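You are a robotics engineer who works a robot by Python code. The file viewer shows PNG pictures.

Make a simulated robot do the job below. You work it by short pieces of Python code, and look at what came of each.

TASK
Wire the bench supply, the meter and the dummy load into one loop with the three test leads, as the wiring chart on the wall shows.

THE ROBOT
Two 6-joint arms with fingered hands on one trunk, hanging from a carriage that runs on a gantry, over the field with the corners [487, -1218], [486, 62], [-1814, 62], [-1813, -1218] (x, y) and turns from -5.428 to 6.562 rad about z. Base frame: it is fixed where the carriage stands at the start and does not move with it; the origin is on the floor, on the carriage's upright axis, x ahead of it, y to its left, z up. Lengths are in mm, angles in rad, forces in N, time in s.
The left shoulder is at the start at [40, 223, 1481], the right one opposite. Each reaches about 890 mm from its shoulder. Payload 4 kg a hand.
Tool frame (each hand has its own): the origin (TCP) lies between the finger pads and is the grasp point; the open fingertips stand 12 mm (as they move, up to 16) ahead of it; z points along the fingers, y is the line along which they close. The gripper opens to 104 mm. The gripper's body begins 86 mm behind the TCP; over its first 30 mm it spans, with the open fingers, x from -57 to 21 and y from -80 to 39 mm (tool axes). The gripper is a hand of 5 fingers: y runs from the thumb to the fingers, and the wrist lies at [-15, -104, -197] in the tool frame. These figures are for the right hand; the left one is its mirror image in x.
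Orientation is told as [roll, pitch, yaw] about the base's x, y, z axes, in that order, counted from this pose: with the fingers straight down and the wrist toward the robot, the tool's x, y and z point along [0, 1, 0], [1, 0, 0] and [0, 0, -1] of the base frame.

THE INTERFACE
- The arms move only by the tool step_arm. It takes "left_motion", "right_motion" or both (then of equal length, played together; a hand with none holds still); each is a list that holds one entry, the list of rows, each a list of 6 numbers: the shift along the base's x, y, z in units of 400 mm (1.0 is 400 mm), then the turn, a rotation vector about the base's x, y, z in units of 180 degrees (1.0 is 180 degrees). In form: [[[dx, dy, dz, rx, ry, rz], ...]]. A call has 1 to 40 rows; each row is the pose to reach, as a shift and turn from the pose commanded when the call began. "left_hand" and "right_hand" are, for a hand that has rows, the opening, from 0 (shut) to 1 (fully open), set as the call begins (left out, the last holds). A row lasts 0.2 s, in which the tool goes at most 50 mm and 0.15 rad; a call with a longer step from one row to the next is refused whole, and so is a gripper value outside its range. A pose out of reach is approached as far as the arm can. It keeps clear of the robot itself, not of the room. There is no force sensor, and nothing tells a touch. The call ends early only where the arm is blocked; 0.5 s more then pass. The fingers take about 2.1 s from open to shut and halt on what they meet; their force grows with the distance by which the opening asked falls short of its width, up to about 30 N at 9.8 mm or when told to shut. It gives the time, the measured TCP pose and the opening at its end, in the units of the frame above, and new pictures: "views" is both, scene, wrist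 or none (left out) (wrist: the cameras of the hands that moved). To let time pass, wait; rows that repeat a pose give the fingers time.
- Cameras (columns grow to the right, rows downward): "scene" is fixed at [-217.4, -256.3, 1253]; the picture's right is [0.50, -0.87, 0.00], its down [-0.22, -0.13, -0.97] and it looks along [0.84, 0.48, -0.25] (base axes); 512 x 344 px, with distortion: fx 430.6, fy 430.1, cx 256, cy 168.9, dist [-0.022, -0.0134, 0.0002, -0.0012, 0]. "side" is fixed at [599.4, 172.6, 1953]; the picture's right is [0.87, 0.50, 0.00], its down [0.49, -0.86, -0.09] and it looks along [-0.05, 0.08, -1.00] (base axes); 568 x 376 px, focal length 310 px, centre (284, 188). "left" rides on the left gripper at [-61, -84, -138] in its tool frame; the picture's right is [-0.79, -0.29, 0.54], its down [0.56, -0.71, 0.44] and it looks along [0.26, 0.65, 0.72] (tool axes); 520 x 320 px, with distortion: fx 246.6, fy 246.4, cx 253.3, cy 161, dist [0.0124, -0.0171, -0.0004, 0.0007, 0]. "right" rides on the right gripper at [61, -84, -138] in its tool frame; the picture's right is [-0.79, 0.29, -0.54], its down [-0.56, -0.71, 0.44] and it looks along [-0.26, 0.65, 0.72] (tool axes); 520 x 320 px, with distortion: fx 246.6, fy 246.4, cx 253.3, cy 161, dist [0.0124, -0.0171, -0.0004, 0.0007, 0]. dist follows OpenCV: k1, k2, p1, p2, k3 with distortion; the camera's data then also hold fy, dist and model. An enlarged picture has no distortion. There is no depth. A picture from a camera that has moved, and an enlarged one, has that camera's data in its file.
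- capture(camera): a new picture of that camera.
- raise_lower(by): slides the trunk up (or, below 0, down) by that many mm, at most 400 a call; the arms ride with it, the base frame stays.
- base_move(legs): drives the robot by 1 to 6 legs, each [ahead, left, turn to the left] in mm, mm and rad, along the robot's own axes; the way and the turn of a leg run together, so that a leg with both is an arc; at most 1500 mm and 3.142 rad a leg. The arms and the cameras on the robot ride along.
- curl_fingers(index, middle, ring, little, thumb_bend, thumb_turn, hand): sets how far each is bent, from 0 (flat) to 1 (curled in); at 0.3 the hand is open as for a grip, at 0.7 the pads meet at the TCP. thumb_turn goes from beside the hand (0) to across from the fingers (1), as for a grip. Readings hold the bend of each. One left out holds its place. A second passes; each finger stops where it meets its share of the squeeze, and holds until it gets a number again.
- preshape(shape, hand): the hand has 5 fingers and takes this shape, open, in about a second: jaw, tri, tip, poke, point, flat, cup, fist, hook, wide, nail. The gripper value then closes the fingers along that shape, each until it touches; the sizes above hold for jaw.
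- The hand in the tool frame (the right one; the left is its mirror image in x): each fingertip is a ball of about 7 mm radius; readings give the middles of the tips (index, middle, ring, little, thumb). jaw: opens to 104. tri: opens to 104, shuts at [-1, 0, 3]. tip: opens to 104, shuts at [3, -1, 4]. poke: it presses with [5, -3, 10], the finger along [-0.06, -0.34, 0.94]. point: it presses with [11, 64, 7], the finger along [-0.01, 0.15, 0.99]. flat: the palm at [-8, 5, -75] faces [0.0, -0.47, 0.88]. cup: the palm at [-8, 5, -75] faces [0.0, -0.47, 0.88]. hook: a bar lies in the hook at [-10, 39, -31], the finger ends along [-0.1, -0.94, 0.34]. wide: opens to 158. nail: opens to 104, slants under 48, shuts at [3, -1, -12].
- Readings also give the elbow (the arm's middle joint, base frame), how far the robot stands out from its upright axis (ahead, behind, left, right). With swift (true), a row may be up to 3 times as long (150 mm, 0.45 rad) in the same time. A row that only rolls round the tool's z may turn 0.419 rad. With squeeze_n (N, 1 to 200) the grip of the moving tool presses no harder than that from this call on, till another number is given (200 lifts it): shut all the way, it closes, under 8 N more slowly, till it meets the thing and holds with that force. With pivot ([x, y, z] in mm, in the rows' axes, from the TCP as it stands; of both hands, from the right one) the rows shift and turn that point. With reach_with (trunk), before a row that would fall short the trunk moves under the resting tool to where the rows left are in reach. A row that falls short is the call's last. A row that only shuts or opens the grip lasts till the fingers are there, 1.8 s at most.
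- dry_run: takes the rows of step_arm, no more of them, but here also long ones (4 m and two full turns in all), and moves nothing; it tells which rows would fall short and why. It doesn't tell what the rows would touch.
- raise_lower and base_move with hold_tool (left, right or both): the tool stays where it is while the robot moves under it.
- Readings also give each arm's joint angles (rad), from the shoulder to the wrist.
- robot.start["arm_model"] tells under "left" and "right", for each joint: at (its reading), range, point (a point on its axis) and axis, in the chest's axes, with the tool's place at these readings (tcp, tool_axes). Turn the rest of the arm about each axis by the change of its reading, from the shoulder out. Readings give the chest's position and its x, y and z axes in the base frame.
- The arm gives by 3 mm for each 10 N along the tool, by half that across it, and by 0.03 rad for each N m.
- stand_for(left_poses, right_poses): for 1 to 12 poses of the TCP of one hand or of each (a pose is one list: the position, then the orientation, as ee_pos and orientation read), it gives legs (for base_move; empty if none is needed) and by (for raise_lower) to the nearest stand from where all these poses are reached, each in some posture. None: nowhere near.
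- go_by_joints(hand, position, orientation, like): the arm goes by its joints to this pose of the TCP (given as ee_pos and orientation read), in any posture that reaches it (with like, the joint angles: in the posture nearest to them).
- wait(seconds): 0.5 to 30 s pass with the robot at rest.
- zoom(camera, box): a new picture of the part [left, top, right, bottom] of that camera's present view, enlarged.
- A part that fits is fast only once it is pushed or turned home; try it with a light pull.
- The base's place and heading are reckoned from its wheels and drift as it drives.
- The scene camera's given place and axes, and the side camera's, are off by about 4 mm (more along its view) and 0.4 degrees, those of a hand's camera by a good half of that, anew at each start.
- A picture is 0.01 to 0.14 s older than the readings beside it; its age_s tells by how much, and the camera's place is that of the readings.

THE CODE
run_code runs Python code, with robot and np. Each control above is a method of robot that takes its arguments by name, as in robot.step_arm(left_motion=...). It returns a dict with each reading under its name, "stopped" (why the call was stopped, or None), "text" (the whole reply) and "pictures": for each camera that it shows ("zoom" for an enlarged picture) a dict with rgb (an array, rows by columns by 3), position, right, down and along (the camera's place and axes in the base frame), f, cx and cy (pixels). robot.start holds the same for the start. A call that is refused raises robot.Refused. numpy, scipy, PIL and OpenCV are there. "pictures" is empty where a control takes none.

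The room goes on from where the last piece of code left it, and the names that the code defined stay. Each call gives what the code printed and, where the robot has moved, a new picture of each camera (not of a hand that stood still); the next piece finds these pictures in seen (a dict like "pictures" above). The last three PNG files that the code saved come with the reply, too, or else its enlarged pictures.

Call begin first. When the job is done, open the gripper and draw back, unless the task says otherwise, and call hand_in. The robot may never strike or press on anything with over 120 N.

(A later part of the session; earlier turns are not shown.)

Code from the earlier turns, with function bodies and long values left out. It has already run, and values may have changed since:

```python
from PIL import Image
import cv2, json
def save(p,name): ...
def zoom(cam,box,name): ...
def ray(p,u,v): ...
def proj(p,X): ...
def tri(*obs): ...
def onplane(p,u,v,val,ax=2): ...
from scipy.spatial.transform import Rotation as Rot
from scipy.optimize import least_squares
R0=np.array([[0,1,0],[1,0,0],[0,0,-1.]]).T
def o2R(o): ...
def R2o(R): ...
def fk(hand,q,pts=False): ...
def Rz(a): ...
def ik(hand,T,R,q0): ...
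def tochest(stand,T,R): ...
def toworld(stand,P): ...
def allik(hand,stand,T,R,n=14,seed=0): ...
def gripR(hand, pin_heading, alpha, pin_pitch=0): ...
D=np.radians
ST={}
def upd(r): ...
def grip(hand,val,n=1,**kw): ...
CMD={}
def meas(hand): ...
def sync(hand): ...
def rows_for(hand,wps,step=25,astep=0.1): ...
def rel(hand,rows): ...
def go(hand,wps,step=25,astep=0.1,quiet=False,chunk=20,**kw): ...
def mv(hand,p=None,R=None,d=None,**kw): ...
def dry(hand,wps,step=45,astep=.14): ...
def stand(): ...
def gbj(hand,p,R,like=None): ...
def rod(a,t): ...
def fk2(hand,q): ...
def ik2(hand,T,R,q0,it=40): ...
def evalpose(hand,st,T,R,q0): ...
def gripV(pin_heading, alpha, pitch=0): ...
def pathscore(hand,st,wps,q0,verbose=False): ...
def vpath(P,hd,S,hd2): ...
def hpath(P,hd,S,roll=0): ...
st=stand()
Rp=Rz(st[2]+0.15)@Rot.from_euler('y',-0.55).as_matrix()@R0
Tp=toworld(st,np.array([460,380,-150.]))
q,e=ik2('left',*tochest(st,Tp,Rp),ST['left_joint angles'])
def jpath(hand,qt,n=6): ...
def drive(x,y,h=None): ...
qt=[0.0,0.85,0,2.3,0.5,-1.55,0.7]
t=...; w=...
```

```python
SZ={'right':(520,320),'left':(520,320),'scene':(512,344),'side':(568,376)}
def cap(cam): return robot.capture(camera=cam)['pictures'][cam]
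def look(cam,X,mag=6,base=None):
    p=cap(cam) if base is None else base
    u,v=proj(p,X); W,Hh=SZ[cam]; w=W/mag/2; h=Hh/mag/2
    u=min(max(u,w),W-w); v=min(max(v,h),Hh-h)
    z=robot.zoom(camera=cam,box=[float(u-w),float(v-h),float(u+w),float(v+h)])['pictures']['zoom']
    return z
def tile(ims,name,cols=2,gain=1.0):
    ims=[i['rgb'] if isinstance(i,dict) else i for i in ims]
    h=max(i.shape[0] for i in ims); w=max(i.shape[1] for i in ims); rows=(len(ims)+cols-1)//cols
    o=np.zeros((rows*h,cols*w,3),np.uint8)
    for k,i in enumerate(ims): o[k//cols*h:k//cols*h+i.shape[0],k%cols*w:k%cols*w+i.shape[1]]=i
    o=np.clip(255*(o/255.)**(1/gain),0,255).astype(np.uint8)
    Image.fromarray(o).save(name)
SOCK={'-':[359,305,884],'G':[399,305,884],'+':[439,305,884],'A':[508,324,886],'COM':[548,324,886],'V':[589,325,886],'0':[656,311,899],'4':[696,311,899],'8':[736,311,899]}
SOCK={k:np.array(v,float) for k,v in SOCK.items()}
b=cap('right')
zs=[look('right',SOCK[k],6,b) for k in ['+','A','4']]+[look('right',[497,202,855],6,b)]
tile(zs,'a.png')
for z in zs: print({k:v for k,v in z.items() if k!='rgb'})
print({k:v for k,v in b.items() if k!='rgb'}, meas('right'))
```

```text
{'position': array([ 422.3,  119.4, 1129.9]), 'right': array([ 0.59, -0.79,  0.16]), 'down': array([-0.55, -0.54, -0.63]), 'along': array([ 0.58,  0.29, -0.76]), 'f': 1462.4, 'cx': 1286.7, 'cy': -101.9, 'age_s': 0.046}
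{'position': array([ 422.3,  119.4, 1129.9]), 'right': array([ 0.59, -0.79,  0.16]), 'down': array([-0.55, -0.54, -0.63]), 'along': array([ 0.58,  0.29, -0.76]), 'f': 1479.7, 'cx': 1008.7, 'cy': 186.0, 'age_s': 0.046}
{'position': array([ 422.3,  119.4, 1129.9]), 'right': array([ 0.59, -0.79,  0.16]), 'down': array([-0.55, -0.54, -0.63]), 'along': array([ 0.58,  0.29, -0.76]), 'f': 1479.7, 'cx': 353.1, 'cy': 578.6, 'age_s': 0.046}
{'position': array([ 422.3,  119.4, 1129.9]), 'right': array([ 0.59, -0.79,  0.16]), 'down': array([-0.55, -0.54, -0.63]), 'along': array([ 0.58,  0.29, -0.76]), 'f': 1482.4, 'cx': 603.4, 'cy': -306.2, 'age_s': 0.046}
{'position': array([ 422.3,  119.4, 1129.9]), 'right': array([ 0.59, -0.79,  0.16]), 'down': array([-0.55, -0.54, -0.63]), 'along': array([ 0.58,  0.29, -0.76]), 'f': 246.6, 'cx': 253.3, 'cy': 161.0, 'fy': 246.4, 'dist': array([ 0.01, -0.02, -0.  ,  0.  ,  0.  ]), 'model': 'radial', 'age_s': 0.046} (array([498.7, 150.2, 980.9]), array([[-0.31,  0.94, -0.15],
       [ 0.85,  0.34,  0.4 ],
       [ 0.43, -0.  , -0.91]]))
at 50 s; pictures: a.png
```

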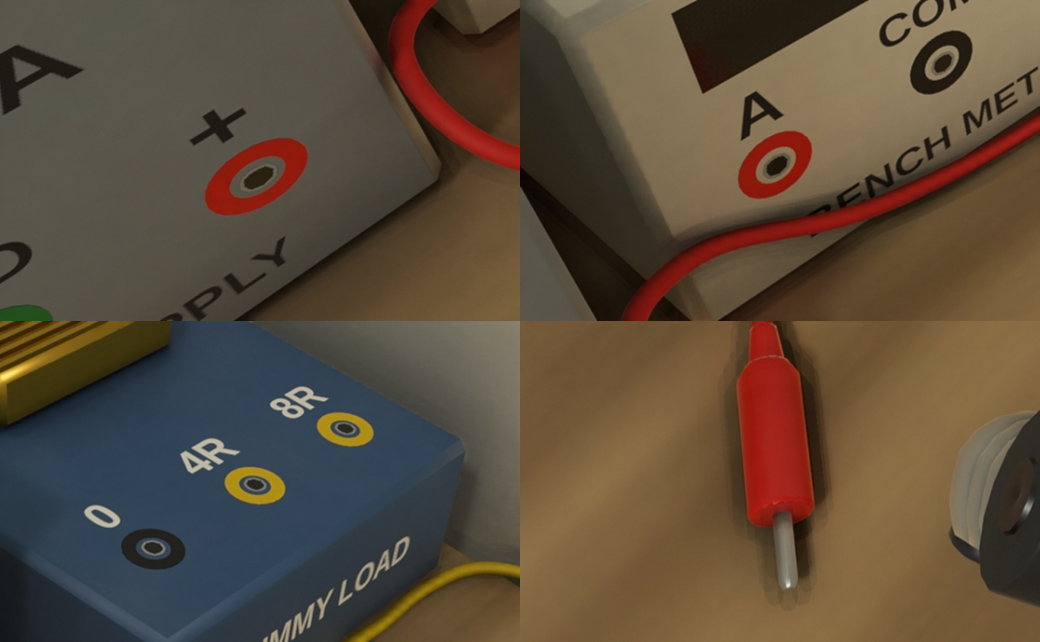

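```python
from scipy import ndimage as ndi
from scipy.optimize import minimize
def projN(p,X):
    X=np.asarray(X,float)-p['position']
    c=np.stack([X@p['right'],X@p['down'],X@p['along']],-1)
    x=c[...,0]/c[...,2]; y=c[...,1]/c[...,2]
    if p.get('dist') is not None:
        k1,k2,p1,p2,k3=p['dist']; r2=x*x+y*y; s=1+k1*r2+k2*r2*r2+k3*r2**3
        x,y=x*s+2*p1*x*y+p2*(r2+2*x*x),y*s+p1*(r2+2*y*y)+2*p2*x*y
    return np.stack([p['f']*x+p['cx'],p.get('fy',p['f'])*y+p['cy']],-1)
def rectify(p,C,e1,e2,half=20,res=0.1,half2=None):
    g=np.arange(-half,half+1e-6,res); g2=g if half2 is None else np.arange(-half2,half2+1e-6,res)
    X=np.array(C,float)+g[None,:,None]*np.array(e1)+g2[:,None,None]*np.array(e2)
    uv=projN(p,X).astype(np.float32)
    return cv2.remap(p['rgb'],uv[...,0],uv[...,1],cv2.INTER_LINEAR,borderMode=cv2.BORDER_REPLICATE)
def axes_of(k): return (np.array([1.,0,0]),np.array([0,-1.,0])) if k in('0','4','8') else (np.array([1.,0,0]),np.array([0,0,-1.]))
RO=8.3
def findring(p,k,C=None,search=8):
    C=SOCK[k] if C is None else C; e1,e2=axes_of(k); res=0.1; half=20
    im=rectify(p,C,e1,e2,half,res); L=np.log(ndi.gaussian_filter(im.astype(float),(1.5,1.5,0))+12)
    th=np.linspace(0,2*np.pi,72,endpoint=False); cs,sn=np.cos(th),np.sin(th)
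    def samp(x,y,r):
        u=(x+r*cs+half)/res; v=(y+r*sn+half)/res
        return np.stack([ndi.map_coordinates(L[...,c],[v,u],order=1,mode='nearest') for c in range(3)],-1)
    def sc(x,y,r,w):
        d=samp(x,y,r-w)-samp(x,y,r+w); m=np.median(d,0); n=np.linalg.norm(m)+1e-9
        return np.mean(np.clip(d@m/n,-n,1.3*n))
    best=max((sc(x,y,RO,1.2)-sc(x,y,0,0)*0,x,y) for x in np.arange(-search,search+.1,1) for y in np.arange(-search,search+.1,1))
    s=minimize(lambda v:-sc(v[0],v[1],v[2],0.6),[best[1],best[2],RO],method='Nelder-Mead',options=dict(xatol=.02,fatol=1e-4,initial_simplex=np.array([best[1],best[2],RO])+np.vstack([np.zeros(3),np.eye(3)*.5])))
    x,y,r=s.x
    # refine by edge points + circle fit
    rr=np.arange(r-1.5,r+1.5,0.05); prof=np.stack([samp(x,y,a) for a in rr]); m=np.median(prof[0]-prof[-1],0); m/=np.linalg.norm(m)
    g=-np.gradient(prof@m,axis=0); g=np.clip(g-0.5*g.max(0),0,None)+1e-12; er=(g*rr[:,None]).sum(0)/g.sum(0)
    px,py=x+er*cs,y+er*sn
    f=least_squares(lambda v:np.hypot(px-v[0],py-v[1])-v[2],[x,y,r],loss='cauchy',f_scale=.12)
    x,y,r=f.x; inl=np.mean(np.abs(f.fun)<.3)
    X=C+x*e1+y*e2
    vis=im.copy(); cv2.circle(vis,(int(round((x+half)/res)),int(round((y+half)/res))),int(r/res),(0,255,255),1)
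    return X,r,inl,vis[::2,::2]
vis=[]
for cam in ['right','scene','side']:
    b=cap(cam)
    for k in SOCK:
        u,v=proj(b,SOCK[k])
        if not(10<u<SZ[cam][0]-10 and 10<v<SZ[cam][1]-10): continue
        if cam=='side' and k not in '048': continue
        z=look(cam,SOCK[k],6,b); X,r,inl,vi=findring(z,k); vis.append(vi); print(cam,k,X,round(r,2),round(inl,2))
tile(vis,'a.png',cols=7,gain=1.3)
```

```text
right G [396.23 305.   881.96] 8.08 1.0
right + [436.98 305.   880.92] 8.05 1.0
right A [506.77 324.   885.77] 7.84 1.0
right COM [546.77 324.   885.95] 7.81 1.0
right V [587.52 325.   884.93] 7.8 1.0
right 0 [653.79 310.65 899.  ] 7.86 1.0
right 4 [693.64 310.84 899.  ] 7.98 1.0
right 8 [733.59 310.99 899.  ] 8.01 1.0
scene - [363.04 305.   882.02] 7.99 1.0
scene G [404.41 305.   881.63] 8.06 1.0
scene + [446.08 305.   881.07] 7.92 1.0
scene A [512.53 324.   883.74] 7.76 1.0
scene COM [552.9  324.   883.89] 7.73 1.0
scene V [594.66 325.   883.5 ] 7.7 1.0
scene 0 [655.59 306.95 899.  ] 7.99 0.94
scene 4 [696.41 307.41 899.  ] 8.45 0.83
scene 8 [736.67 307.68 899.  ] 8.52 0.67
side 0 [653.8  314.39 899.  ] 7.77 1.0
side 4 [693.7  314.39 899.  ] 7.93 1.0
side 8 [733.61 314.39 899.  ] 7.89 1.0
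at 50 s; pictures: a.png
```

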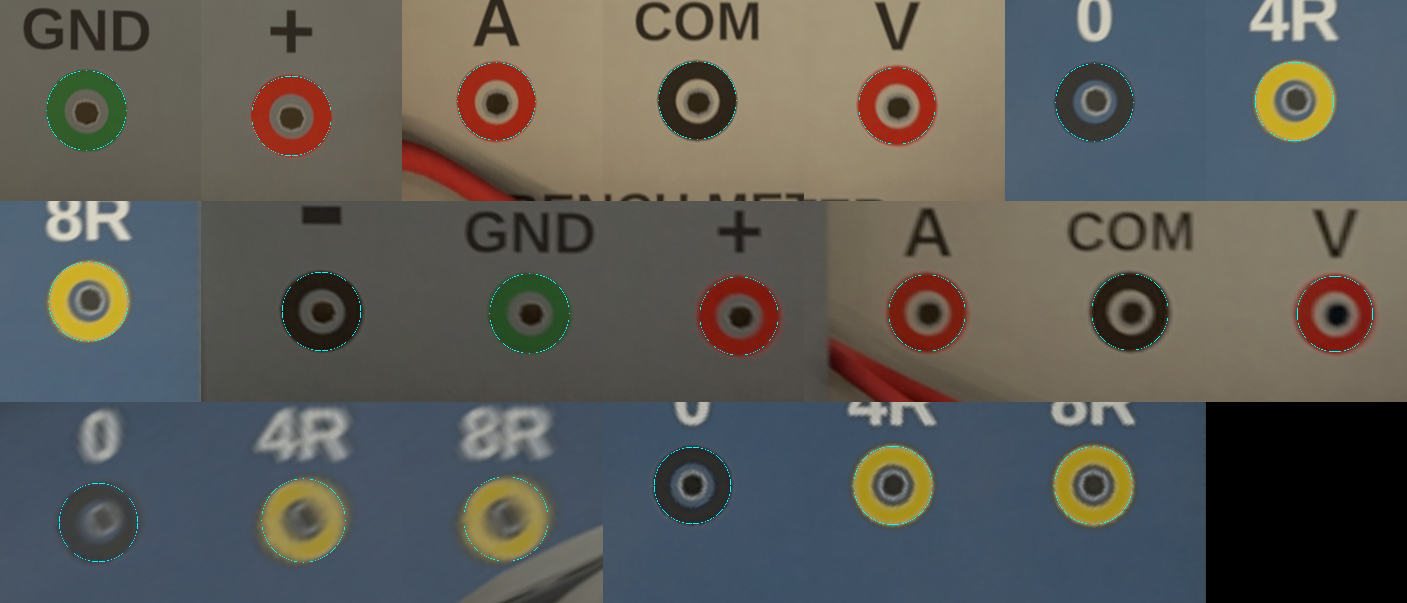

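```python
OBS=[]
def observe(cam,keys=None,minr=7.4,maxr=8.6,quiet=False):
    b=cap(cam); got=[]; vis=[]
    for k in (keys or SOCK):
        u,v=proj(b,SOCK[k]); dd=SOCK[k]-b['position']
        if dd@b['along']<50 or not(14<u<SZ[cam][0]-14 and 14<v<SZ[cam][1]-14): continue
        n=np.array([0,0,1.]) if k in('0','4','8') else np.array([0,-1.,0])
        if -(dd@n)/np.linalg.norm(dd)<0.3: continue
        z=look(cam,SOCK[k],6 if np.linalg.norm(dd)>200 else 4.5,b); X,r,inl,vi=findring(z,k,search=6)
        if inl>.9 and minr<r<maxr:
            Rc=np.array([z['right'],z['down'],z['along']]).T; dc=Rc.T@(X-z['position']); dc/=np.linalg.norm(dc)
            OBS.append(dict(cam=cam,k=k,pos=np.array(z['position']),Rc=Rc,d=dc,t=ST['time_s'],tool=meas('right'),cmd=CMD['right'],ep=EPOCH)); got.append((k,X.round(1).tolist())); vis.append(vi)
    if not quiet: print(cam,got)
    return vis
EPOCH=0
def GR(hd,a=8,roll=0):
    R=gripR('right',D(hd),D(a)); f=np.array([np.cos(D(hd)),np.sin(D(hd)),0])
    return Rot.from_rotvec(f*D(roll)).as_matrix()@R
def safe(hand,w,**kw):
    t=dry(hand,w)
    if 'fall short' in t: print(t); raise RuntimeError('dry')
    return go(hand,w,**kw)
observe('scene'); observe('side'); observe('right')
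for p,R in [([520,200,940],GR(90,25,10)),([440,190,930],GR(90,25,0)),([380,170,950],GR(100,30,20)),([560,170,960],GR(120,35,20)),([600,200,980],GR(130,15,10)),([500,150,960],GR(150,20,0))]:
    safe('right',[(p,R)],step=30,quiet=True); upd(robot.wait(seconds=.5)); observe('right')
```

```text
scene [('-', [363.0, 305.0, 882.0]), ('G', [404.4, 305.0, 881.6]), ('+', [446.1, 305.0, 881.1]), ('A', [512.5, 324.0, 883.7]), ('COM', [552.9, 324.0, 883.9]), ('V', [594.7, 325.0, 883.5]), ('0', [655.6, 307.0, 899.0])]
side [('0', [653.8, 314.4, 899.0]), ('4', [693.7, 314.4, 899.0]), ('8', [733.6, 314.4, 899.0])]
right [('G', [396.2, 305.0, 882.0]), ('+', [437.0, 305.0, 880.9]), ('A', [506.8, 324.0, 885.8]), ('COM', [546.8, 324.0, 886.0]), ('V', [587.5, 325.0, 884.9]), ('0', [653.8, 310.6, 899.0]), ('4', [693.6, 310.8, 899.0]), ('8', [733.6, 311.0, 899.0])]
right [('+', [435.3, 305.0, 878.7]), ('A', [506.5, 324.0, 886.5]), ('COM', [546.5, 324.0, 886.6]), ('V', [587.5, 325.0, 885.1]), ('0', [654.4, 311.2, 899.0]), ('4', [694.3, 311.3, 899.0]), ('8', [734.3, 311.4, 899.0])]
right [('-', [356.1, 305.0, 881.9]), ('G', [397.3, 305.0, 880.4]), ('+', [439.1, 305.0, 878.8]), ('A', [506.7, 324.0, 885.1]), ('COM', [546.8, 324.0, 885.1]), ('V', [588.2, 325.0, 883.8]), ('0', [651.7, 310.1, 899.0]), ('4', [691.5, 310.2, 899.0]), ('8', [730.8, 310.3, 899.0])]
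right [('-', [356.1, 305.0, 883.4]), ('G', [396.7, 305.0, 882.1]), ('+', [437.9, 305.0, 880.7]), ('A', [505.8, 324.0, 886.1]), ('COM', [545.6, 324.0, 886.2]), ('V', [586.6, 325.0, 884.9])]
right [('-', [353.6, 305.0, 884.1]), ('G', [393.3, 305.0, 882.8]), ('+', [433.3, 305.0, 881.6]), ('A', [505.6, 324.0, 886.7]), ('COM', [545.6, 324.0, 886.8]), ('V', [585.7, 325.0, 885.7]), ('0', [653.2, 311.3, 899.0]), ('4', [693.1, 311.4, 899.0]), ('8', [732.9, 311.6, 899.0])]
right [('A', [505.9, 324.0, 889.1]), ('COM', [545.4, 324.0, 889.2]), ('V', [585.2, 325.0, 887.7]), ('0', [653.0, 312.7, 899.0]), ('4', [692.9, 312.8, 899.0]), ('8', [732.8, 313.0, 899.0])]
right [('-', [352.8, 305.0, 884.8]), ('G', [393.0, 305.0, 884.1]), ('+', [433.5, 305.0, 883.2]), ('A', [503.7, 324.0, 887.0]), ('COM', [543.5, 324.0, 887.1]), ('V', [583.9, 325.0, 886.4])]
at 61 s; pictures: scene, right, side, 196_zoom.png, 197_zoom.png, 198_zoom.png
```

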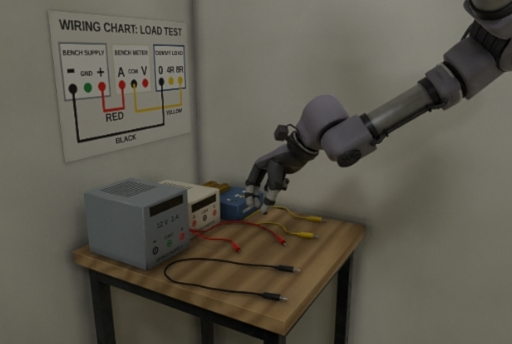

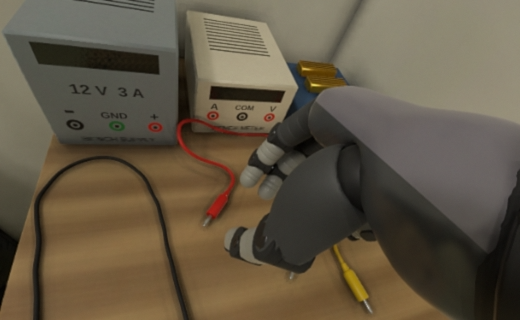

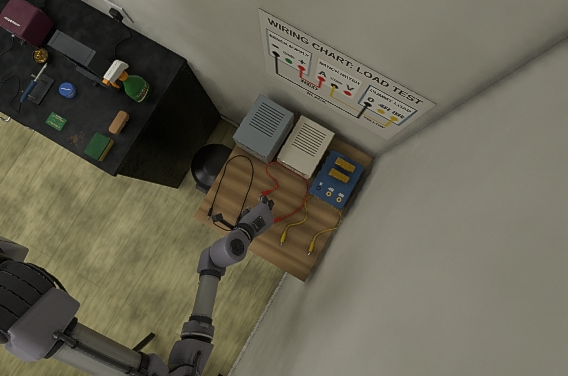

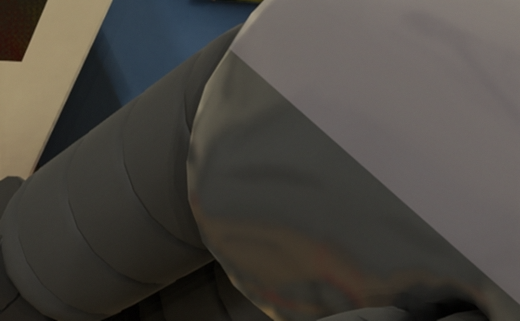

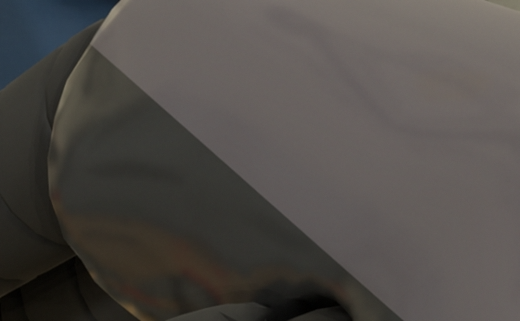

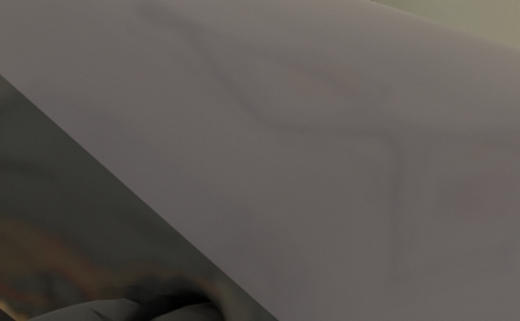

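```python
for p,R in [([600,210,950],GR(170,10,0)),([520,230,930],GR(160,8,0)),([480,200,930],GR(120,45,35)),([520,240,930],GR(80,25,30)),([430,220,1000],GR(70,10,0))]:
    try:
        safe('right',[(p,R)],step=30,quiet=True); upd(robot.wait(seconds=.5)); observe('right')
    except RuntimeError: pass
GROUP={'-':(0,-1),'G':(0,0),'+':(0,1),'A':(1,-1),'COM':(1,0),'V':(1,1),'0':(2,-1),'4':(2,0),'8':(2,1)}
CAL={'right':np.zeros(6),'scene':np.zeros(6),'side':np.zeros(6),'left':np.zeros(6)}
INST=np.array([[397,303,882,0],[546,324,886,0],[694,311,899,0.]])
def sockpos(I,k):
    g,j=GROUP[k]; return I[g,:3]+40*j*np.array([np.cos(I[g,3]),np.sin(I[g,3]),0])
def bundle(obs):
    global INST
    views=sorted({o['t'] for o in obs if o['cam']=='right'}); vi={t:i for i,t in enumerate(views)}
    def unpack(x): return x[:12].reshape(3,4),{'right':x[12:18],'scene':x[18:24],'side':x[24:30]},x[30:].reshape(-1,6)
    def res(x,full=False):
        I,C,V=unpack(x); out=[]; e=[]
        for o in obs:
            c=C[o['cam']]; Rc=o['Rc']@Rot.from_rotvec(c[3:]).as_matrix(); pos=o['pos']+o['Rc']@c[:3]
            if o['cam']=='right':
                v=V[vi[o['t']]]; Q=Rot.from_rotvec(v[3:]).as_matrix(); Rc=Q@Rc; pos=o['tool'][0]+Q@(pos-o['tool'][0])+v[:3]
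            dv=Rc.T@(sockpos(I,o['k'])-pos); n=np.linalg.norm(dv); er=(dv/n-o['d'])*n
            out+=list(er/(.1 if o['cam']=='right' else .2)); e.append(np.linalg.norm(er))
        out+=list(C['right']/[2.5,2.5,2.5,.004,.004,.004])+list(C['scene']/[6,6,10,.008,.008,.008])+list(C['side']/[6,6,10,.008,.008,.008])
        out+=list((V/[.35,.35,.35,.0015,.0015,.0015]).ravel())
        return e if full else np.array(out)
    x0=np.r_[INST.ravel(),CAL['right'],CAL['scene'],CAL['side'],np.zeros(6*len(views))]
    s=least_squares(res,x0,loss='soft_l1',f_scale=2,x_scale='jac'); I,C,V=unpack(s.x); INST=I.copy(); CAL.update(C)
    cov=np.linalg.inv(s.jac.T@s.jac); sd=np.sqrt(np.diag(cov))
    for k in SOCK: SOCK[k]=sockpos(I,k)
    print('inst',I[:,:3],np.degrees(I[:,3]),'sd',sd[:12]); 
    for c in C: print(c,C[c][:3],np.degrees(C[c][3:]))
    print('sd cam',sd[12:15],np.degrees(sd[15:18])); print('view',np.c_[V[:,:3],V[:,3:]*1000]); print('res',np.round(res(s.x,True),2))
bundle(OBS)
tile([cap('right')],'a.png',cols=1)
```

```text
right [('A', [502.1, 324.0, 886.6]), ('COM', [541.9, 324.0, 886.6]), ('V', [581.8, 325.0, 885.6])]
right [('-', [353.5, 305.0, 885.8]), ('G', [393.2, 305.0, 884.6]), ('+', [433.3, 305.0, 883.4]), ('A', [503.1, 324.0, 887.9])]
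right [('-', [353.0, 305.0, 881.8]), ('G', [393.1, 305.0, 880.5]), ('+', [433.6, 305.0, 879.3]), ('A', [506.1, 324.0, 884.7]), ('COM', [546.2, 324.0, 884.8]), ('V', [586.6, 325.0, 883.8])]
right [('A', [505.6, 324.0, 879.7]), ('COM', [546.5, 324.0, 880.0]), ('V', [588.0, 325.0, 877.8]), ('0', [652.6, 308.7, 899.0])]
right [('0', [651.8, 309.3, 899.0]), ('4', [691.5, 309.4, 899.0]), ('8', [731.3, 309.4, 899.0])]
inst [[393.56 300.49 885.48]
 [543.63 322.39 885.32]
 [691.6  309.83 897.37]] [-1.22  0.13  0.17] sd [0.26 0.39 0.53 0.   0.27 0.31 0.52 0.   0.3  0.47 0.56 0.  ]
right [-0.05  3.18 -0.82] [0.07 0.01 0.06]
scene [-1.3  -1.52  0.97] [-0.21 -0.16  0.1 ]
side [-1.57  1.04 -1.19] [-0.13 -0.16 -0.14]
sd cam [0.49 0.42 0.5 ] [0.07 0.09 0.1 ]
view [[-1.01  0.1   0.27  0.9   1.24 -0.1 ]
 [-0.06 -0.39 -0.78 -1.51  0.39  0.08]
 [-0.07 -0.27  0.47  0.79 -1.03 -0.05]
 [ 0.02 -0.62 -0.1  -0.71 -0.9   0.13]
 [ 0.09 -0.03 -0.37 -1.02  0.09  0.22]
 [-0.42 -0.72 -0.15 -1.21  0.8   0.28]
 [ 0.07  0.65 -0.28 -0.17  0.29 -0.88]
 [ 0.81  0.13  0.41  0.94 -0.92 -0.62]
 [-0.25 -0.46  0.16 -0.09  0.42  1.1 ]
 [-0.24  0.7  -0.22 -0.06 -0.16 -0.18]
 [ 0.59  0.77  0.09  0.51 -0.13 -0.08]
 [ 0.43  0.27  0.35  1.07 -1.05  0.88]]
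res [0.07 0.05 0.09 0.01 0.01 0.06 0.02 0.03 0.01 0.02 0.04 0.02 0.01 0.02 0.05 0.02 0.05 0.01 0.04 0.   0.01 0.02 0.08 0.05 0.01 0.03 0.05 0.04 0.01 0.05 0.09
 0.07 0.07 0.01 0.04 0.05 0.01 0.02 0.02 0.03 0.02 0.02 0.01 0.03 0.03 0.02 0.02 0.03 0.02 0.02 0.02 0.02 0.01 0.02 0.02 0.07 0.02 0.02 0.02 0.02 0.06 0.06
 0.02 0.09 0.04 0.04 0.02 0.04 0.06 0.04 0.02 0.02 0.04 0.01 0.02 0.03 0.07 0.06 0.09 0.05 0.1 ]
at 72 s; pictures: scene, right, side, a.png
```

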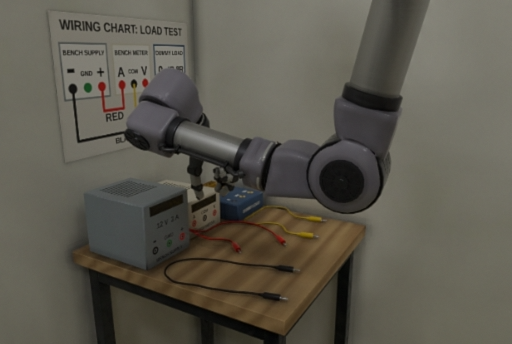

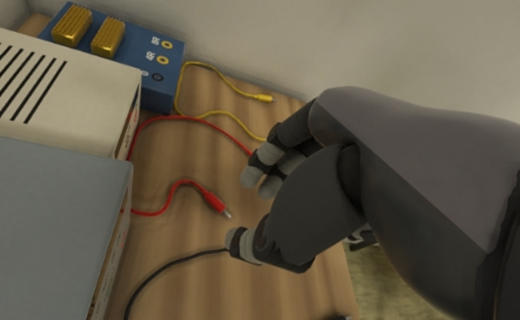

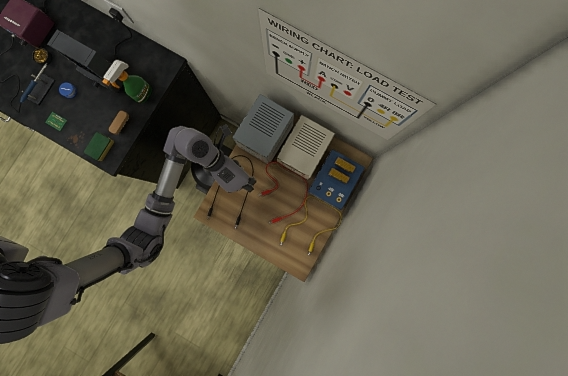

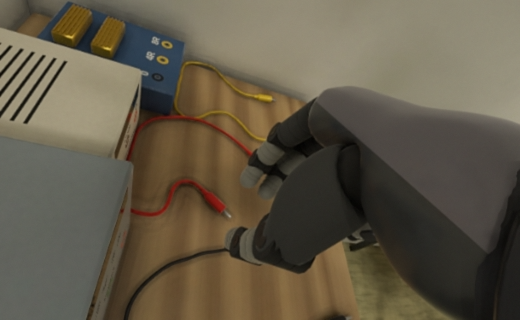

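```python
def cal(p,cam):
    c=CAL[cam]; Rc=np.array([p['right'],p['down'],p['along']]).T; q=dict(p)
    q['position']=np.array(p['position'])+Rc@c[:3]; R=Rc@Rot.from_rotvec(c[3:]).as_matrix()
    q['right'],q['down'],q['along']=R.T; q['cam']=cam; return q
def capc(cam): return cal(cap(cam),cam)
def lookc(cam,X,mag=6): return cal(look(cam,X,mag,capc(cam)),cam)
def unit(v): v=np.array(v,float); return v/np.linalg.norm(v)
def plugview(p,F,a,res=0.1,grid=True):
    a=unit(a); v=unit(F-p['position']); n=unit(np.cross(v,a))
    im=rectify(p,F-12*a,a,n,34,res,14).copy()
    if grid:
        for s in range(-45,22,5): 
            u=int((s+12+34)/res); cv2.line(im,(u,0),(u,14 if s%10==0 else 7),(0,255,255),1)
            if s%10==0: cv2.putText(im,str(s),(u-8,28),0,.4,(0,255,255),1)
        for s in range(-10,11,2): cv2.line(im,(0,int((s+14)/res)),(14 if s==0 else 7,int((s+14)/res)),(0,255,255),1)
    return im
safe('right',[([480,170,960],GR(130,15,0)),([505,180,915],GR(140,8,0))],step=30)
hd=D(-131); F=np.array([491,196,853.7]); a=np.array([np.cos(hd),np.sin(hd),0])
zs=[lookc(c,F-8*a,m) for c,m in [('right',3),('scene',6),('side',6)]]
tile([plugview(z,F,a) for z in zs]+[zs[0]],'a.png',cols=2,gain=1.3)
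```

```text
right at [504.7 179.3 913.7] err [-0.3 -0.7 -1.3] aerr [ 2.  2. -1.] q [-0.428, 0.553, 0.0, 1.798, -0.044, -0.906, 1.236] w 31.4
at 75 s; pictures: scene, right, side, a.png
```

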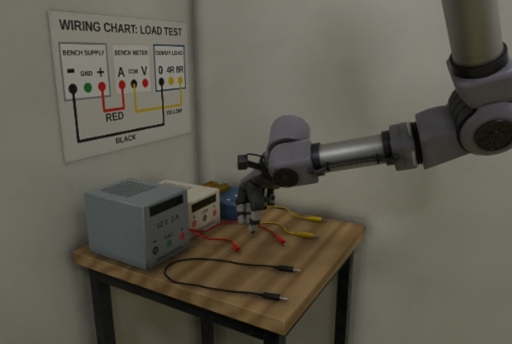

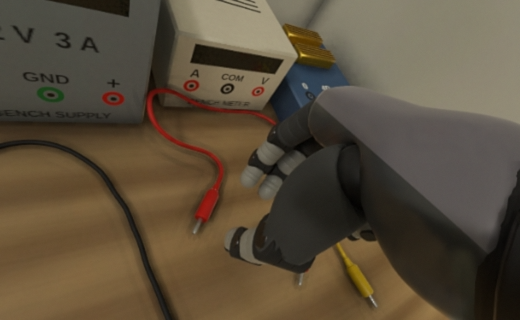

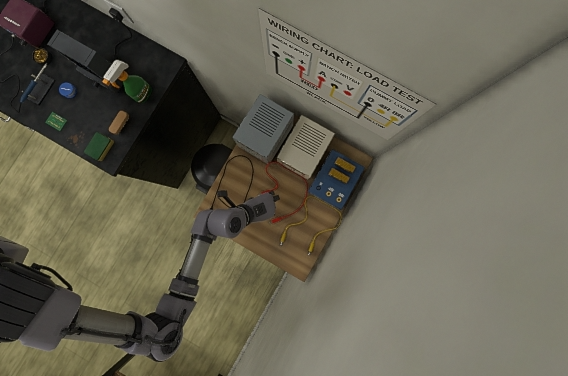

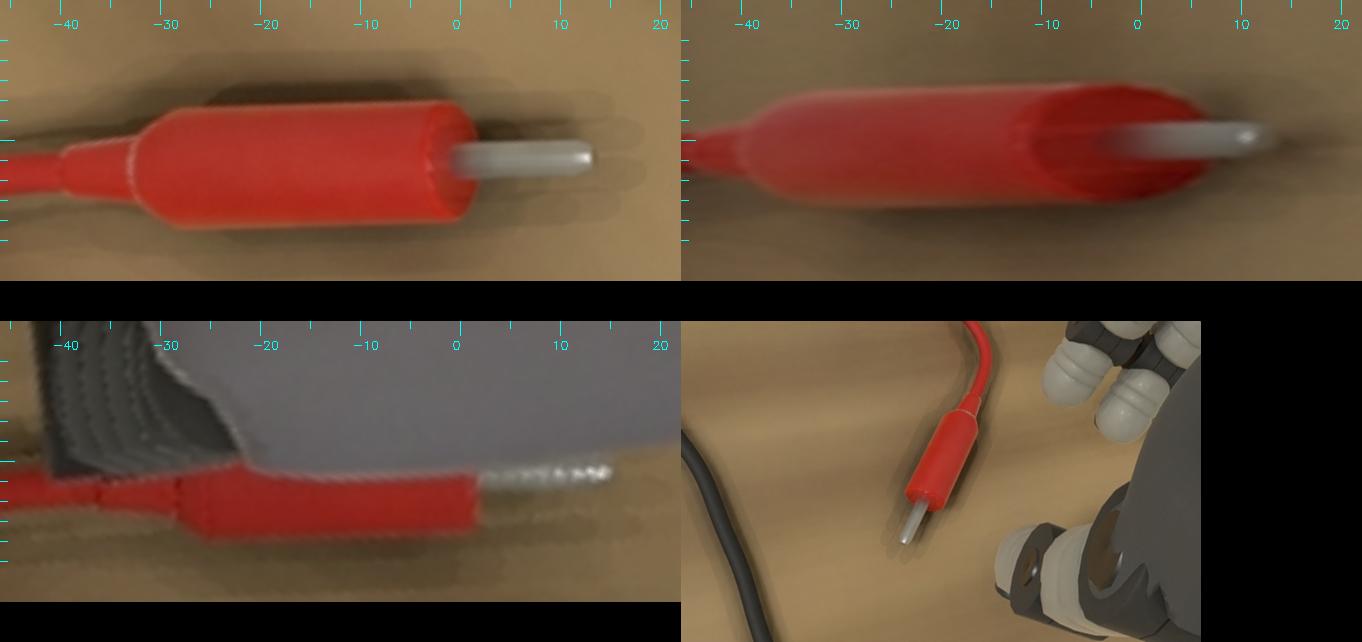

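```python
RB,RP,LP=6.0,1.8,14.0
def plugmodel(F,a,campos,smin=-26,pin=True,pinmax=11.5):
    v=unit(F-campos); n=unit(np.cross(v,a)); m=np.cross(a,n)   # m: across the axis, away from the camera
    if m@v<0: m=-m
    P=[];N=[]
    for sg in(1,-1):
        for s in np.arange(-1.5,smin,-1.5): P.append(F+s*a+sg*RB*n); N.append(sg*n)
        if pin:
            front=-(v@a); s0=max(2.0,RB*abs(front)/max(np.sqrt(1-front**2),.2)+1) if front<0 else 2.5
            for s in np.linspace(min(s0,pinmax-1),pinmax,9): P.append(F+s*a+sg*RP*n); N.append(sg*n)
    far=m if v@a<0 else -m   # the rim's side that stands out toward the pin in the picture
    for t in np.radians([-65,-55,-45,-35,-28,28,35,45,55,65]):
        d=np.cos(t)*far+np.sin(t)*n; P.append(F+(RB-.25)*d-.1*a); N.append(unit(np.cos(t)*a+abs(v@a)*np.sin(t)*n))
    if pin and pinmax>11:
        ap=unit(a-(a@v)*v)
        for t in np.radians([-25,-12,0,12,25]):
            d=np.cos(t)*ap+np.sin(t)*n; P.append(F+(LP-1.1)*a+1.2*d); N.append(d)
    return np.array(P),np.array(N)
def a_of(h,p): return np.array([np.cos(p)*np.cos(h),np.cos(p)*np.sin(h),np.sin(p)])
def fitplug(views,F,a,smin=-26,prior=None,ranges=(3,2,1.2,.7,.5),pin=True,pinmax=11.5,name='a.png',show=True):
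    F=np.array(F,float); a=unit(a)
    Ls=[np.log(ndi.gaussian_filter(z['rgb'].astype(float),(1,1,0))+15) for z in views]
    sm=smin if isinstance(smin,(list,tuple)) else [smin]*len(views)
    for rg in ranges:
        e1=unit(np.cross(a,[0.3,0.2,1.] if abs(a[2])<.8 else [1.,0,0])); e2=np.cross(a,e1); T=[]
        for z,L,s_ in zip(views,Ls,sm):
            P,N=plugmodel(F,a,z['position'],s_,pin,pinmax); ts=np.arange(-rg-.15,rg+.151,.05)
            uv=projN(z,P[:,None]+ts[None,:,None]*N[:,None])
            pr=np.stack([ndi.map_coordinates(L[...,c],[uv[...,1],uv[...,0]],order=1,mode='nearest') for c in range(3)],-1)
            d=pr[:,6:]-pr[:,:-6]; ch=d-d.mean(-1,keepdims=True); g=np.sqrt((2.5*ch)**2@np.ones(3)+d.mean(-1)**2)
            tt=ts[3:-3]; j=(g*np.exp(-.5*(tt/(1.2*rg))**2)).argmax(1); gm=g[np.arange(len(j)),j]
            w=np.clip(gm/.08,0,1)*((j>0)&(j<len(tt)-1))
            tg=projN(z,P+tt[j][:,None]*N); n2=projN(z,P+.5*N)-projN(z,P); sc=np.linalg.norm(n2,axis=1)*2; n2/=np.linalg.norm(n2,axis=1)[:,None]
            px=z['f']/np.linalg.norm(F-z['position'])
            T.append((z,P-F,tg,n2,px,w))
        def res(x):
            Q=Rot.from_rotvec(x[3]*e1+x[4]*e2).as_matrix(); out=[]
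            for z,P,tg,n2,px,w in T: out.append(((projN(z,F+x[:3]+P@Q.T)-tg)*n2).sum(1)/px*w)
            out.append(x[:3]*.01); out.append(x[3:]*.3)
            return np.concatenate(out)
        def res2(x):
            r=res(x); fs=max(.15,rg/5); r=np.sign(r)*fs*np.sqrt(np.log1p((r/fs)**2))
            if prior is not None:
                Q=Rot.from_rotvec(x[3]*e1+x[4]*e2).as_matrix(); r=np.r_[r,prior(F+x[:3],Q@a)]
            return r
        s=least_squares(res2,np.full(5,1e-4),x_scale=[1,1,1,.05,.05]); x=s.x; r=res(x)
        F=F+x[:3]; a=Rot.from_rotvec(x[3]*e1+x[4]*e2).apply(a)
    if show: showplug(views,F,a,name,sm,pin,pinmax)
    print('F',F,'head',round(np.degrees(np.arctan2(a[1],a[0])),1),'pitch',round(np.degrees(np.arcsin(a[2])),1),'tip',F+LP*a,'inl',round(np.mean(np.abs(r[:-5])<.2),2))
    return F,a
def showplug(views,F,a,name='a.png',sm=None,pin=True,pinmax=11.5,extra=None):
    ims=[]
    for i,z in enumerate(views):
        P,N=plugmodel(F,a,z['position'],-26 if sm is None else sm[i],pin,pinmax); uv=projN(z,P); c=projN(z,F-4*a)
        k=9.0/(z['f']/np.linalg.norm(F-z['position'])); W,Hh=520,400
        M=np.array([[k,0,W/2-k*c[0]],[0,k,Hh/2-k*c[1]]]); im=cv2.warpAffine(z['rgb'],M,(W,Hh),flags=cv2.INTER_CUBIC)
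        im=np.clip(255*(im/255.)**(1/1.4),0,255).astype(np.uint8)
        for u in uv*k+M[:,2]: cv2.circle(im,(int(round(u[0])),int(round(u[1]))),1,(0,255,255),-1)
        if extra is not None:
            for u in projN(z,extra)*k+M[:,2]: cv2.circle(im,(int(round(u[0])),int(round(u[1]))),1,(0,255,0),-1)
        ims.append(im)
    tile(ims,name,cols=min(3,len(ims)))
F,a=fitplug(zs[:2],F,a,prior=lambda F,a:[a[2]*5])
F,a=fitplug(zs,F,a,prior=lambda F,a:[a[2]*5],ranges=(1.2,.7,.5))
```

```text
F [489.11 197.07 856.37] head -130.1 pitch 3.4 tip [480.11 186.38 857.21] inl 0.81
F [489.13 196.95 856.23] head -130.4 pitch 4.6 tip [480.07 186.33 857.35] inl 0.79
at 75 s; pictures: a.png
```

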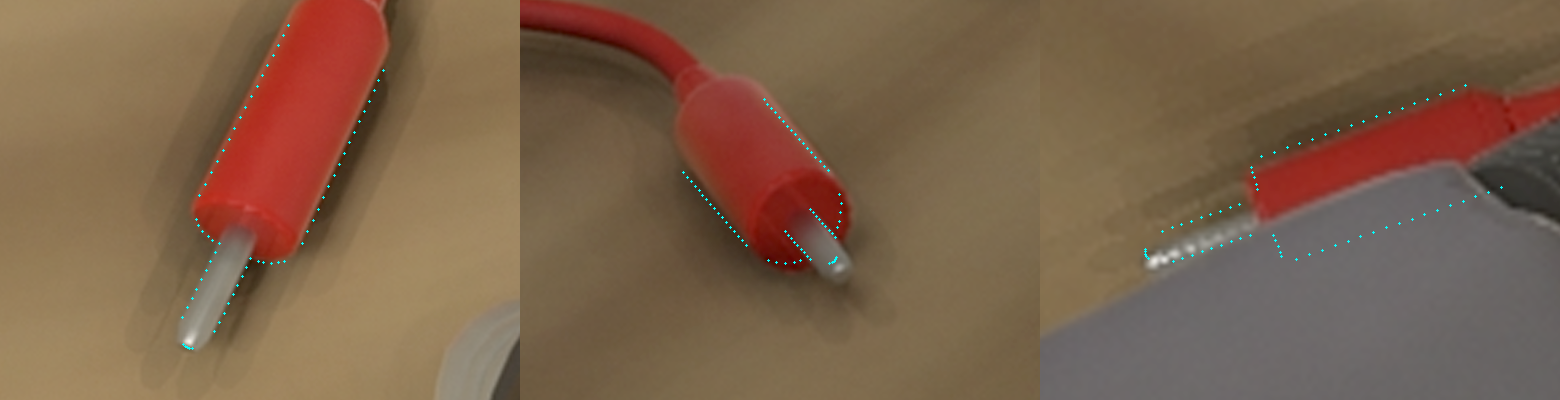

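```python
z1=zs[0]
safe('right',[([530,200,930],GR(180,8,0)),([535,225,915],GR(229,8,0))],step=30)
z2=lookc('right',np.array([496,204,854.]),3)
lev=lambda F,a:[a[2]*100]
F,a=fitplug([z1,z2],[489,197,854.5],a_of(D(-130),0),prior=lev)
tile([z2,cap('right')],'b.png')
```

```text
right at [535.  224.3 913. ] err [ 0.  -0.7 -2. ] aerr [5. 1. 3.] q [0.047, 0.824, 0.0, 1.239, 1.496, -1.183, -1.133] w 31.4
F [490.53 198.2  851.91] head -130.2 pitch 0.1 tip [481.48 187.52 851.92] inl 0.93
at 79 s; pictures: scene, right, side, a.png, b.png
```

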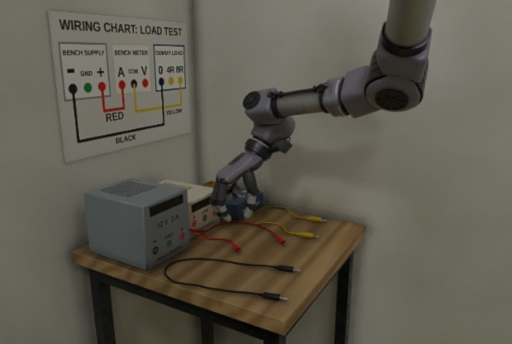

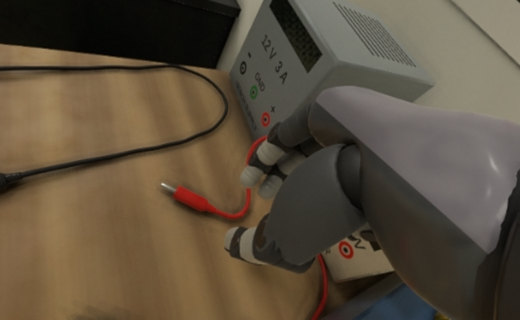

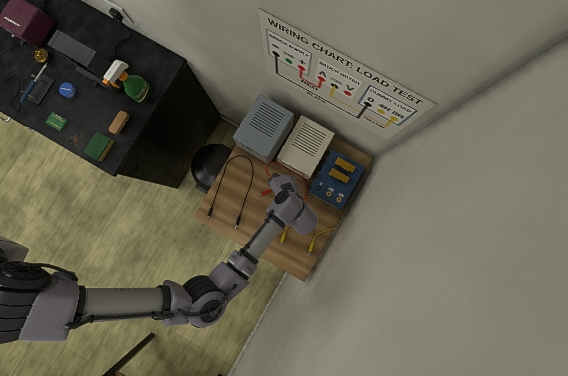

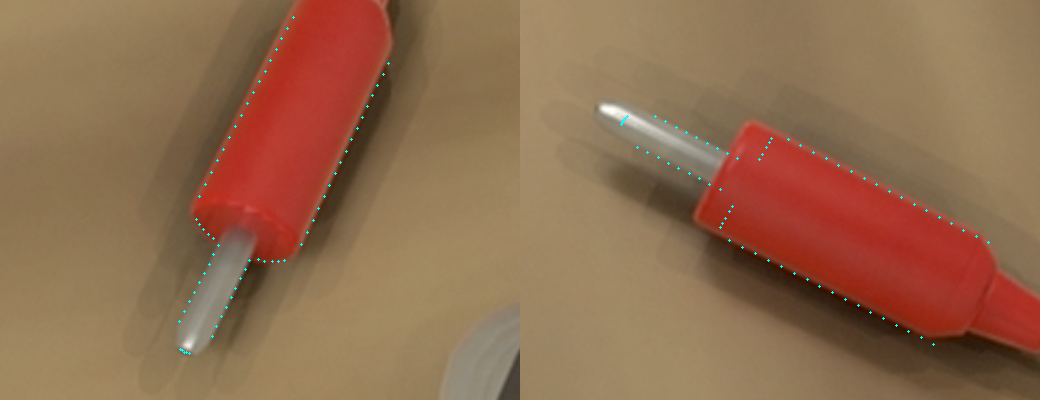

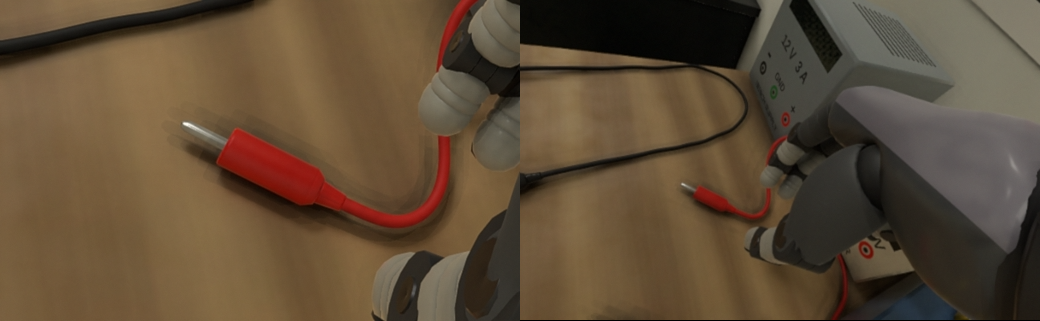

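```python
observe('right')
def tips(hand='right',n=6):
    A=[]
    for i in range(n):
        r=upd(robot.wait(seconds=.5)); A.append(r[hand+'_fingertips'])
    return np.mean(A,0),np.std(A,0)
tp,sd=tips(); print(tp,sd)
p,R=meas('right'); W=p+tp@R.T
z=lookc('right',p+R@np.array([0,0,3.]),2.5); im=z['rgb'].copy()
for w in W[[0,1,4]]:
    u=projN(z,w); rr=7*z['f']/((w-z['position'])@z['along']); cv2.circle(im,(int(u[0]*16),int(u[1]*16)),int(rr*16),(0,255,255),1,cv2.LINE_AA,4)
Image.fromarray(cv2.resize(im,None,fx=2,fy=2,interpolation=cv2.INTER_CUBIC)).save('a.png')
bundle(OBS)
```

```text
right [('-', [352.1, 301.3, 886.3]), ('G', [392.1, 300.5, 886.3]), ('+', [432.0, 299.6, 886.4]), ('V', [581.8, 322.5, 886.5])]
[[  7.7  23.2   3.2]
 [-10.2  23.6   3.5]
 [-25.7  -8.3 -54.5]
 [-41.5  -9.1 -61.5]
 [ -0.8 -23.4   3.3]] [[0. 0. 0.]
 [0. 0. 0.]
 [0. 0. 0.]
 [0. 0. 0.]
 [0. 0. 0.]]
inst [[393.85 300.43 885.36]
 [543.9  322.48 885.23]
 [691.86 310.07 897.3 ]] [-1.17  0.19  0.24] sd [0.22 0.31 0.52 0.   0.24 0.25 0.51 0.   0.27 0.42 0.55 0.  ]
right [ 0.23  2.96 -0.54] [ 0.08 -0.02  0.  ]
scene [-0.81 -1.22  1.74] [-0.19 -0.19  0.07]
side [-1.46  1.05 -1.07] [-0.13 -0.14 -0.19]
sd cam [0.41 0.37 0.48] [0.06 0.08 0.09]
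view [[-0.99  0.1   0.24  0.84  1.31 -0.11]
 [-0.07 -0.25 -0.79 -1.37  0.46  0.08]
 [-0.09 -0.19  0.43  0.81 -0.99 -0.07]
 [ 0.03 -0.68 -0.08 -0.7  -0.95  0.03]
 [ 0.13 -0.05 -0.34 -1.    0.07  0.19]
 [-0.39 -0.75 -0.16 -1.23  0.7   0.26]
 [ 0.17  0.42 -0.32 -0.39  0.09 -1.08]
 [ 1.   -0.    0.32  0.61 -1.   -0.63]
 [-0.14 -0.72  0.09 -0.27  0.25  1.07]
 [-0.19  0.62 -0.14  0.08 -0.17 -0.17]
 [ 0.61  0.97  0.16  0.64 -0.21 -0.07]
 [ 0.42  0.37  0.36  1.26 -1.12  1.16]
 [-0.37  0.15  0.04  0.08  0.36  0.13]]
res [0.07 0.05 0.09 0.01 0.01 0.06 0.02 0.03 0.01 0.03 0.04 0.02 0.01 0.02 0.06 0.02 0.05 0.01 0.04 0.   0.01 0.03 0.08 0.05 0.01 0.03 0.05 0.03 0.01 0.05 0.08
 0.07 0.07 0.01 0.04 0.05 0.01 0.01 0.02 0.03 0.02 0.02 0.01 0.03 0.03 0.02 0.01 0.03 0.02 0.02 0.02 0.01 0.01 0.02 0.02 0.07 0.02 0.01 0.01 0.02 0.06 0.07
 0.02 0.1  0.04 0.04 0.01 0.05 0.05 0.04 0.01 0.02 0.03 0.01 0.02 0.03 0.07 0.06 0.09 0.04 0.09 0.02 0.02 0.03 0.03]
at 82 s; pictures: scene, side, a.png
```

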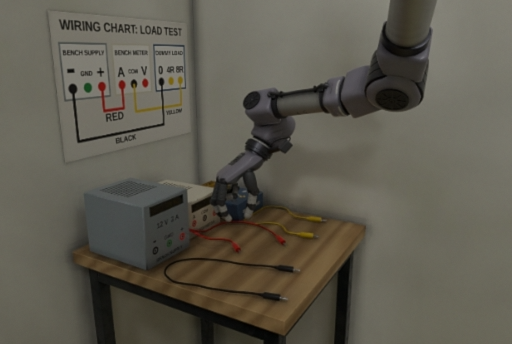

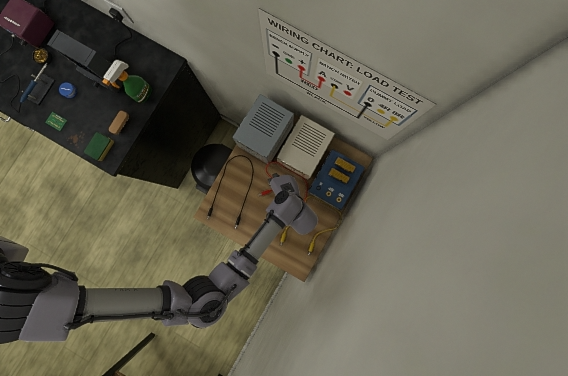

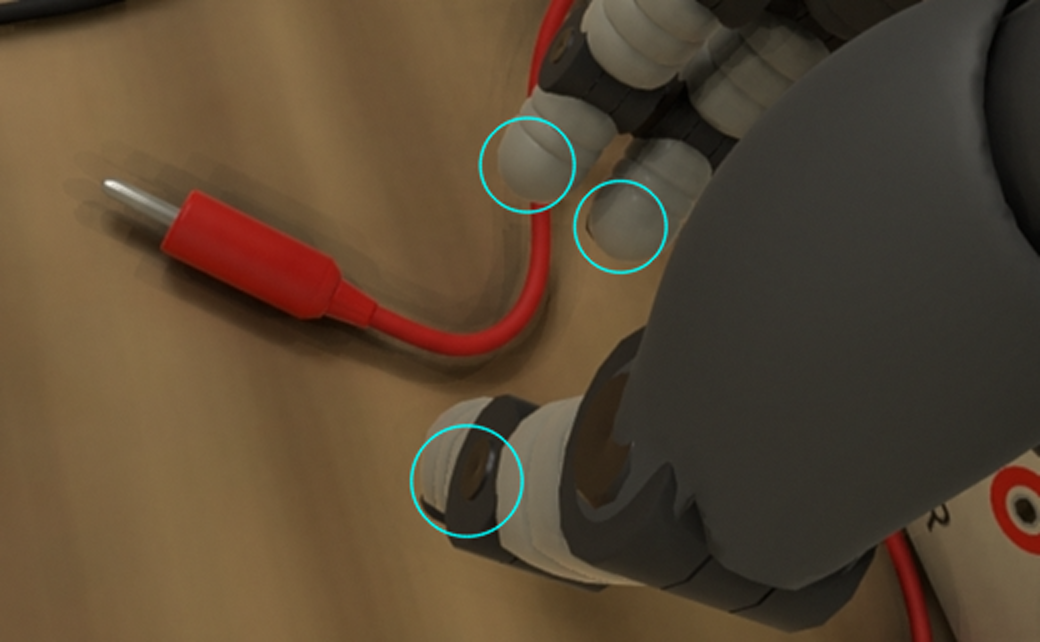

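```python
z2=lookc('right',np.array([496,204,854.]),3)
for zz in [853,855,857]:
    for z in (z1,z2):
        o,dv=ray(z,*projN(z,np.array([490.5,198.2,851.9]) if z is z1 else np.array([488.5,195.9,851.9]))); F0=o+dv*(zz-o[2])/dv[2]
        fitplug([z],F0,a_of(D(-130),0),prior=lambda F,a:[a[2]*100,(F[2]-zz)*5],show=False,ranges=(1.5,1,.7,.5))
F,a=fitplug([z1,z2],[489.3,196.8,855.5],a_of(D(-130),0),prior=lev,ranges=(1.5,1,.8))
```

```text
F [490.19 197.9  853.  ] head -130.0 pitch 0.0 tip [481.19 187.17 853.  ] inl 0.93
F [489.34 197.19 853.  ] head -129.3 pitch 0.0 tip [480.48 186.35 853.  ] inl 0.91
F [489.49 197.35 855.  ] head -130.0 pitch 0.0 tip [480.49 186.62 855.  ] inl 0.9
F [490.22 196.71 855.  ] head -128.9 pitch 0.0 tip [481.43 185.82 855.  ] inl 0.88
F [488.8  196.83 857.  ] head -129.9 pitch 0.0 tip [479.81 186.1  857.  ] inl 0.88
F [491.05 196.21 857.  ] head -128.6 pitch 0.0 tip [482.31 185.27 857.  ] inl 0.91
F [489.36 197.43 856.51] head -130.0 pitch 0.0 tip [480.35 186.71 856.51] inl 0.77
at 82 s; pictures: a.png
```

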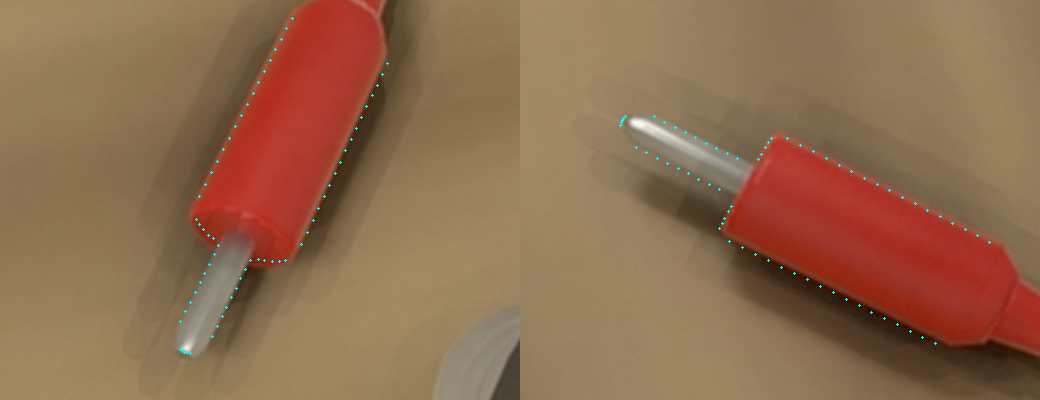

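```python
F=np.array([489.8,197.3,853.7]); hd=-129.7; a=a_of(D(hd),0)
grip('right',0.24)
Rg=GR(hd,7,0)
def tcp_for(F,a,R,back=17,depth=5.7):
    return F-back*a-R@np.array([0,0,depth])
P=tcp_for(F,a,Rg); print(P)
safe('right',[(P+[0,0,30],Rg)],step=20)
err=meas('right')[0]-CMD['right'][0]
mv('right',P+[0,0,8]-[err[0],err[1],0],step=8)
z=lookc('right',F-10*a,3); tile([z,lookc('scene',F-10*a,6)],'a.png',gain=1.3)
p,R=meas('right'); print('plug in tool',R.T@(F-p),R.T@a)
```

```text
[501.1  210.91 859.36]
right at [500.6 211.2 888.9] err [-0.5   0.29 -0.46] aerr [4. 2. 0.] q [-0.03, 0.766, 0.0, 1.333, 1.433, -1.119, -1.105] w 23.2
right at [501.4 210.5 866.5] err [-0.21 -0.13 -0.86] aerr [ 4.  5. -1.] q [0.017, 0.716, 0.0, 1.23, 1.41, -1.126, -1.18] w 23.2
plug in tool [15.88  0.4  14.85] [ 0.99 -0.    0.12]
at 85 s; pictures: scene, right, side, a.png
```

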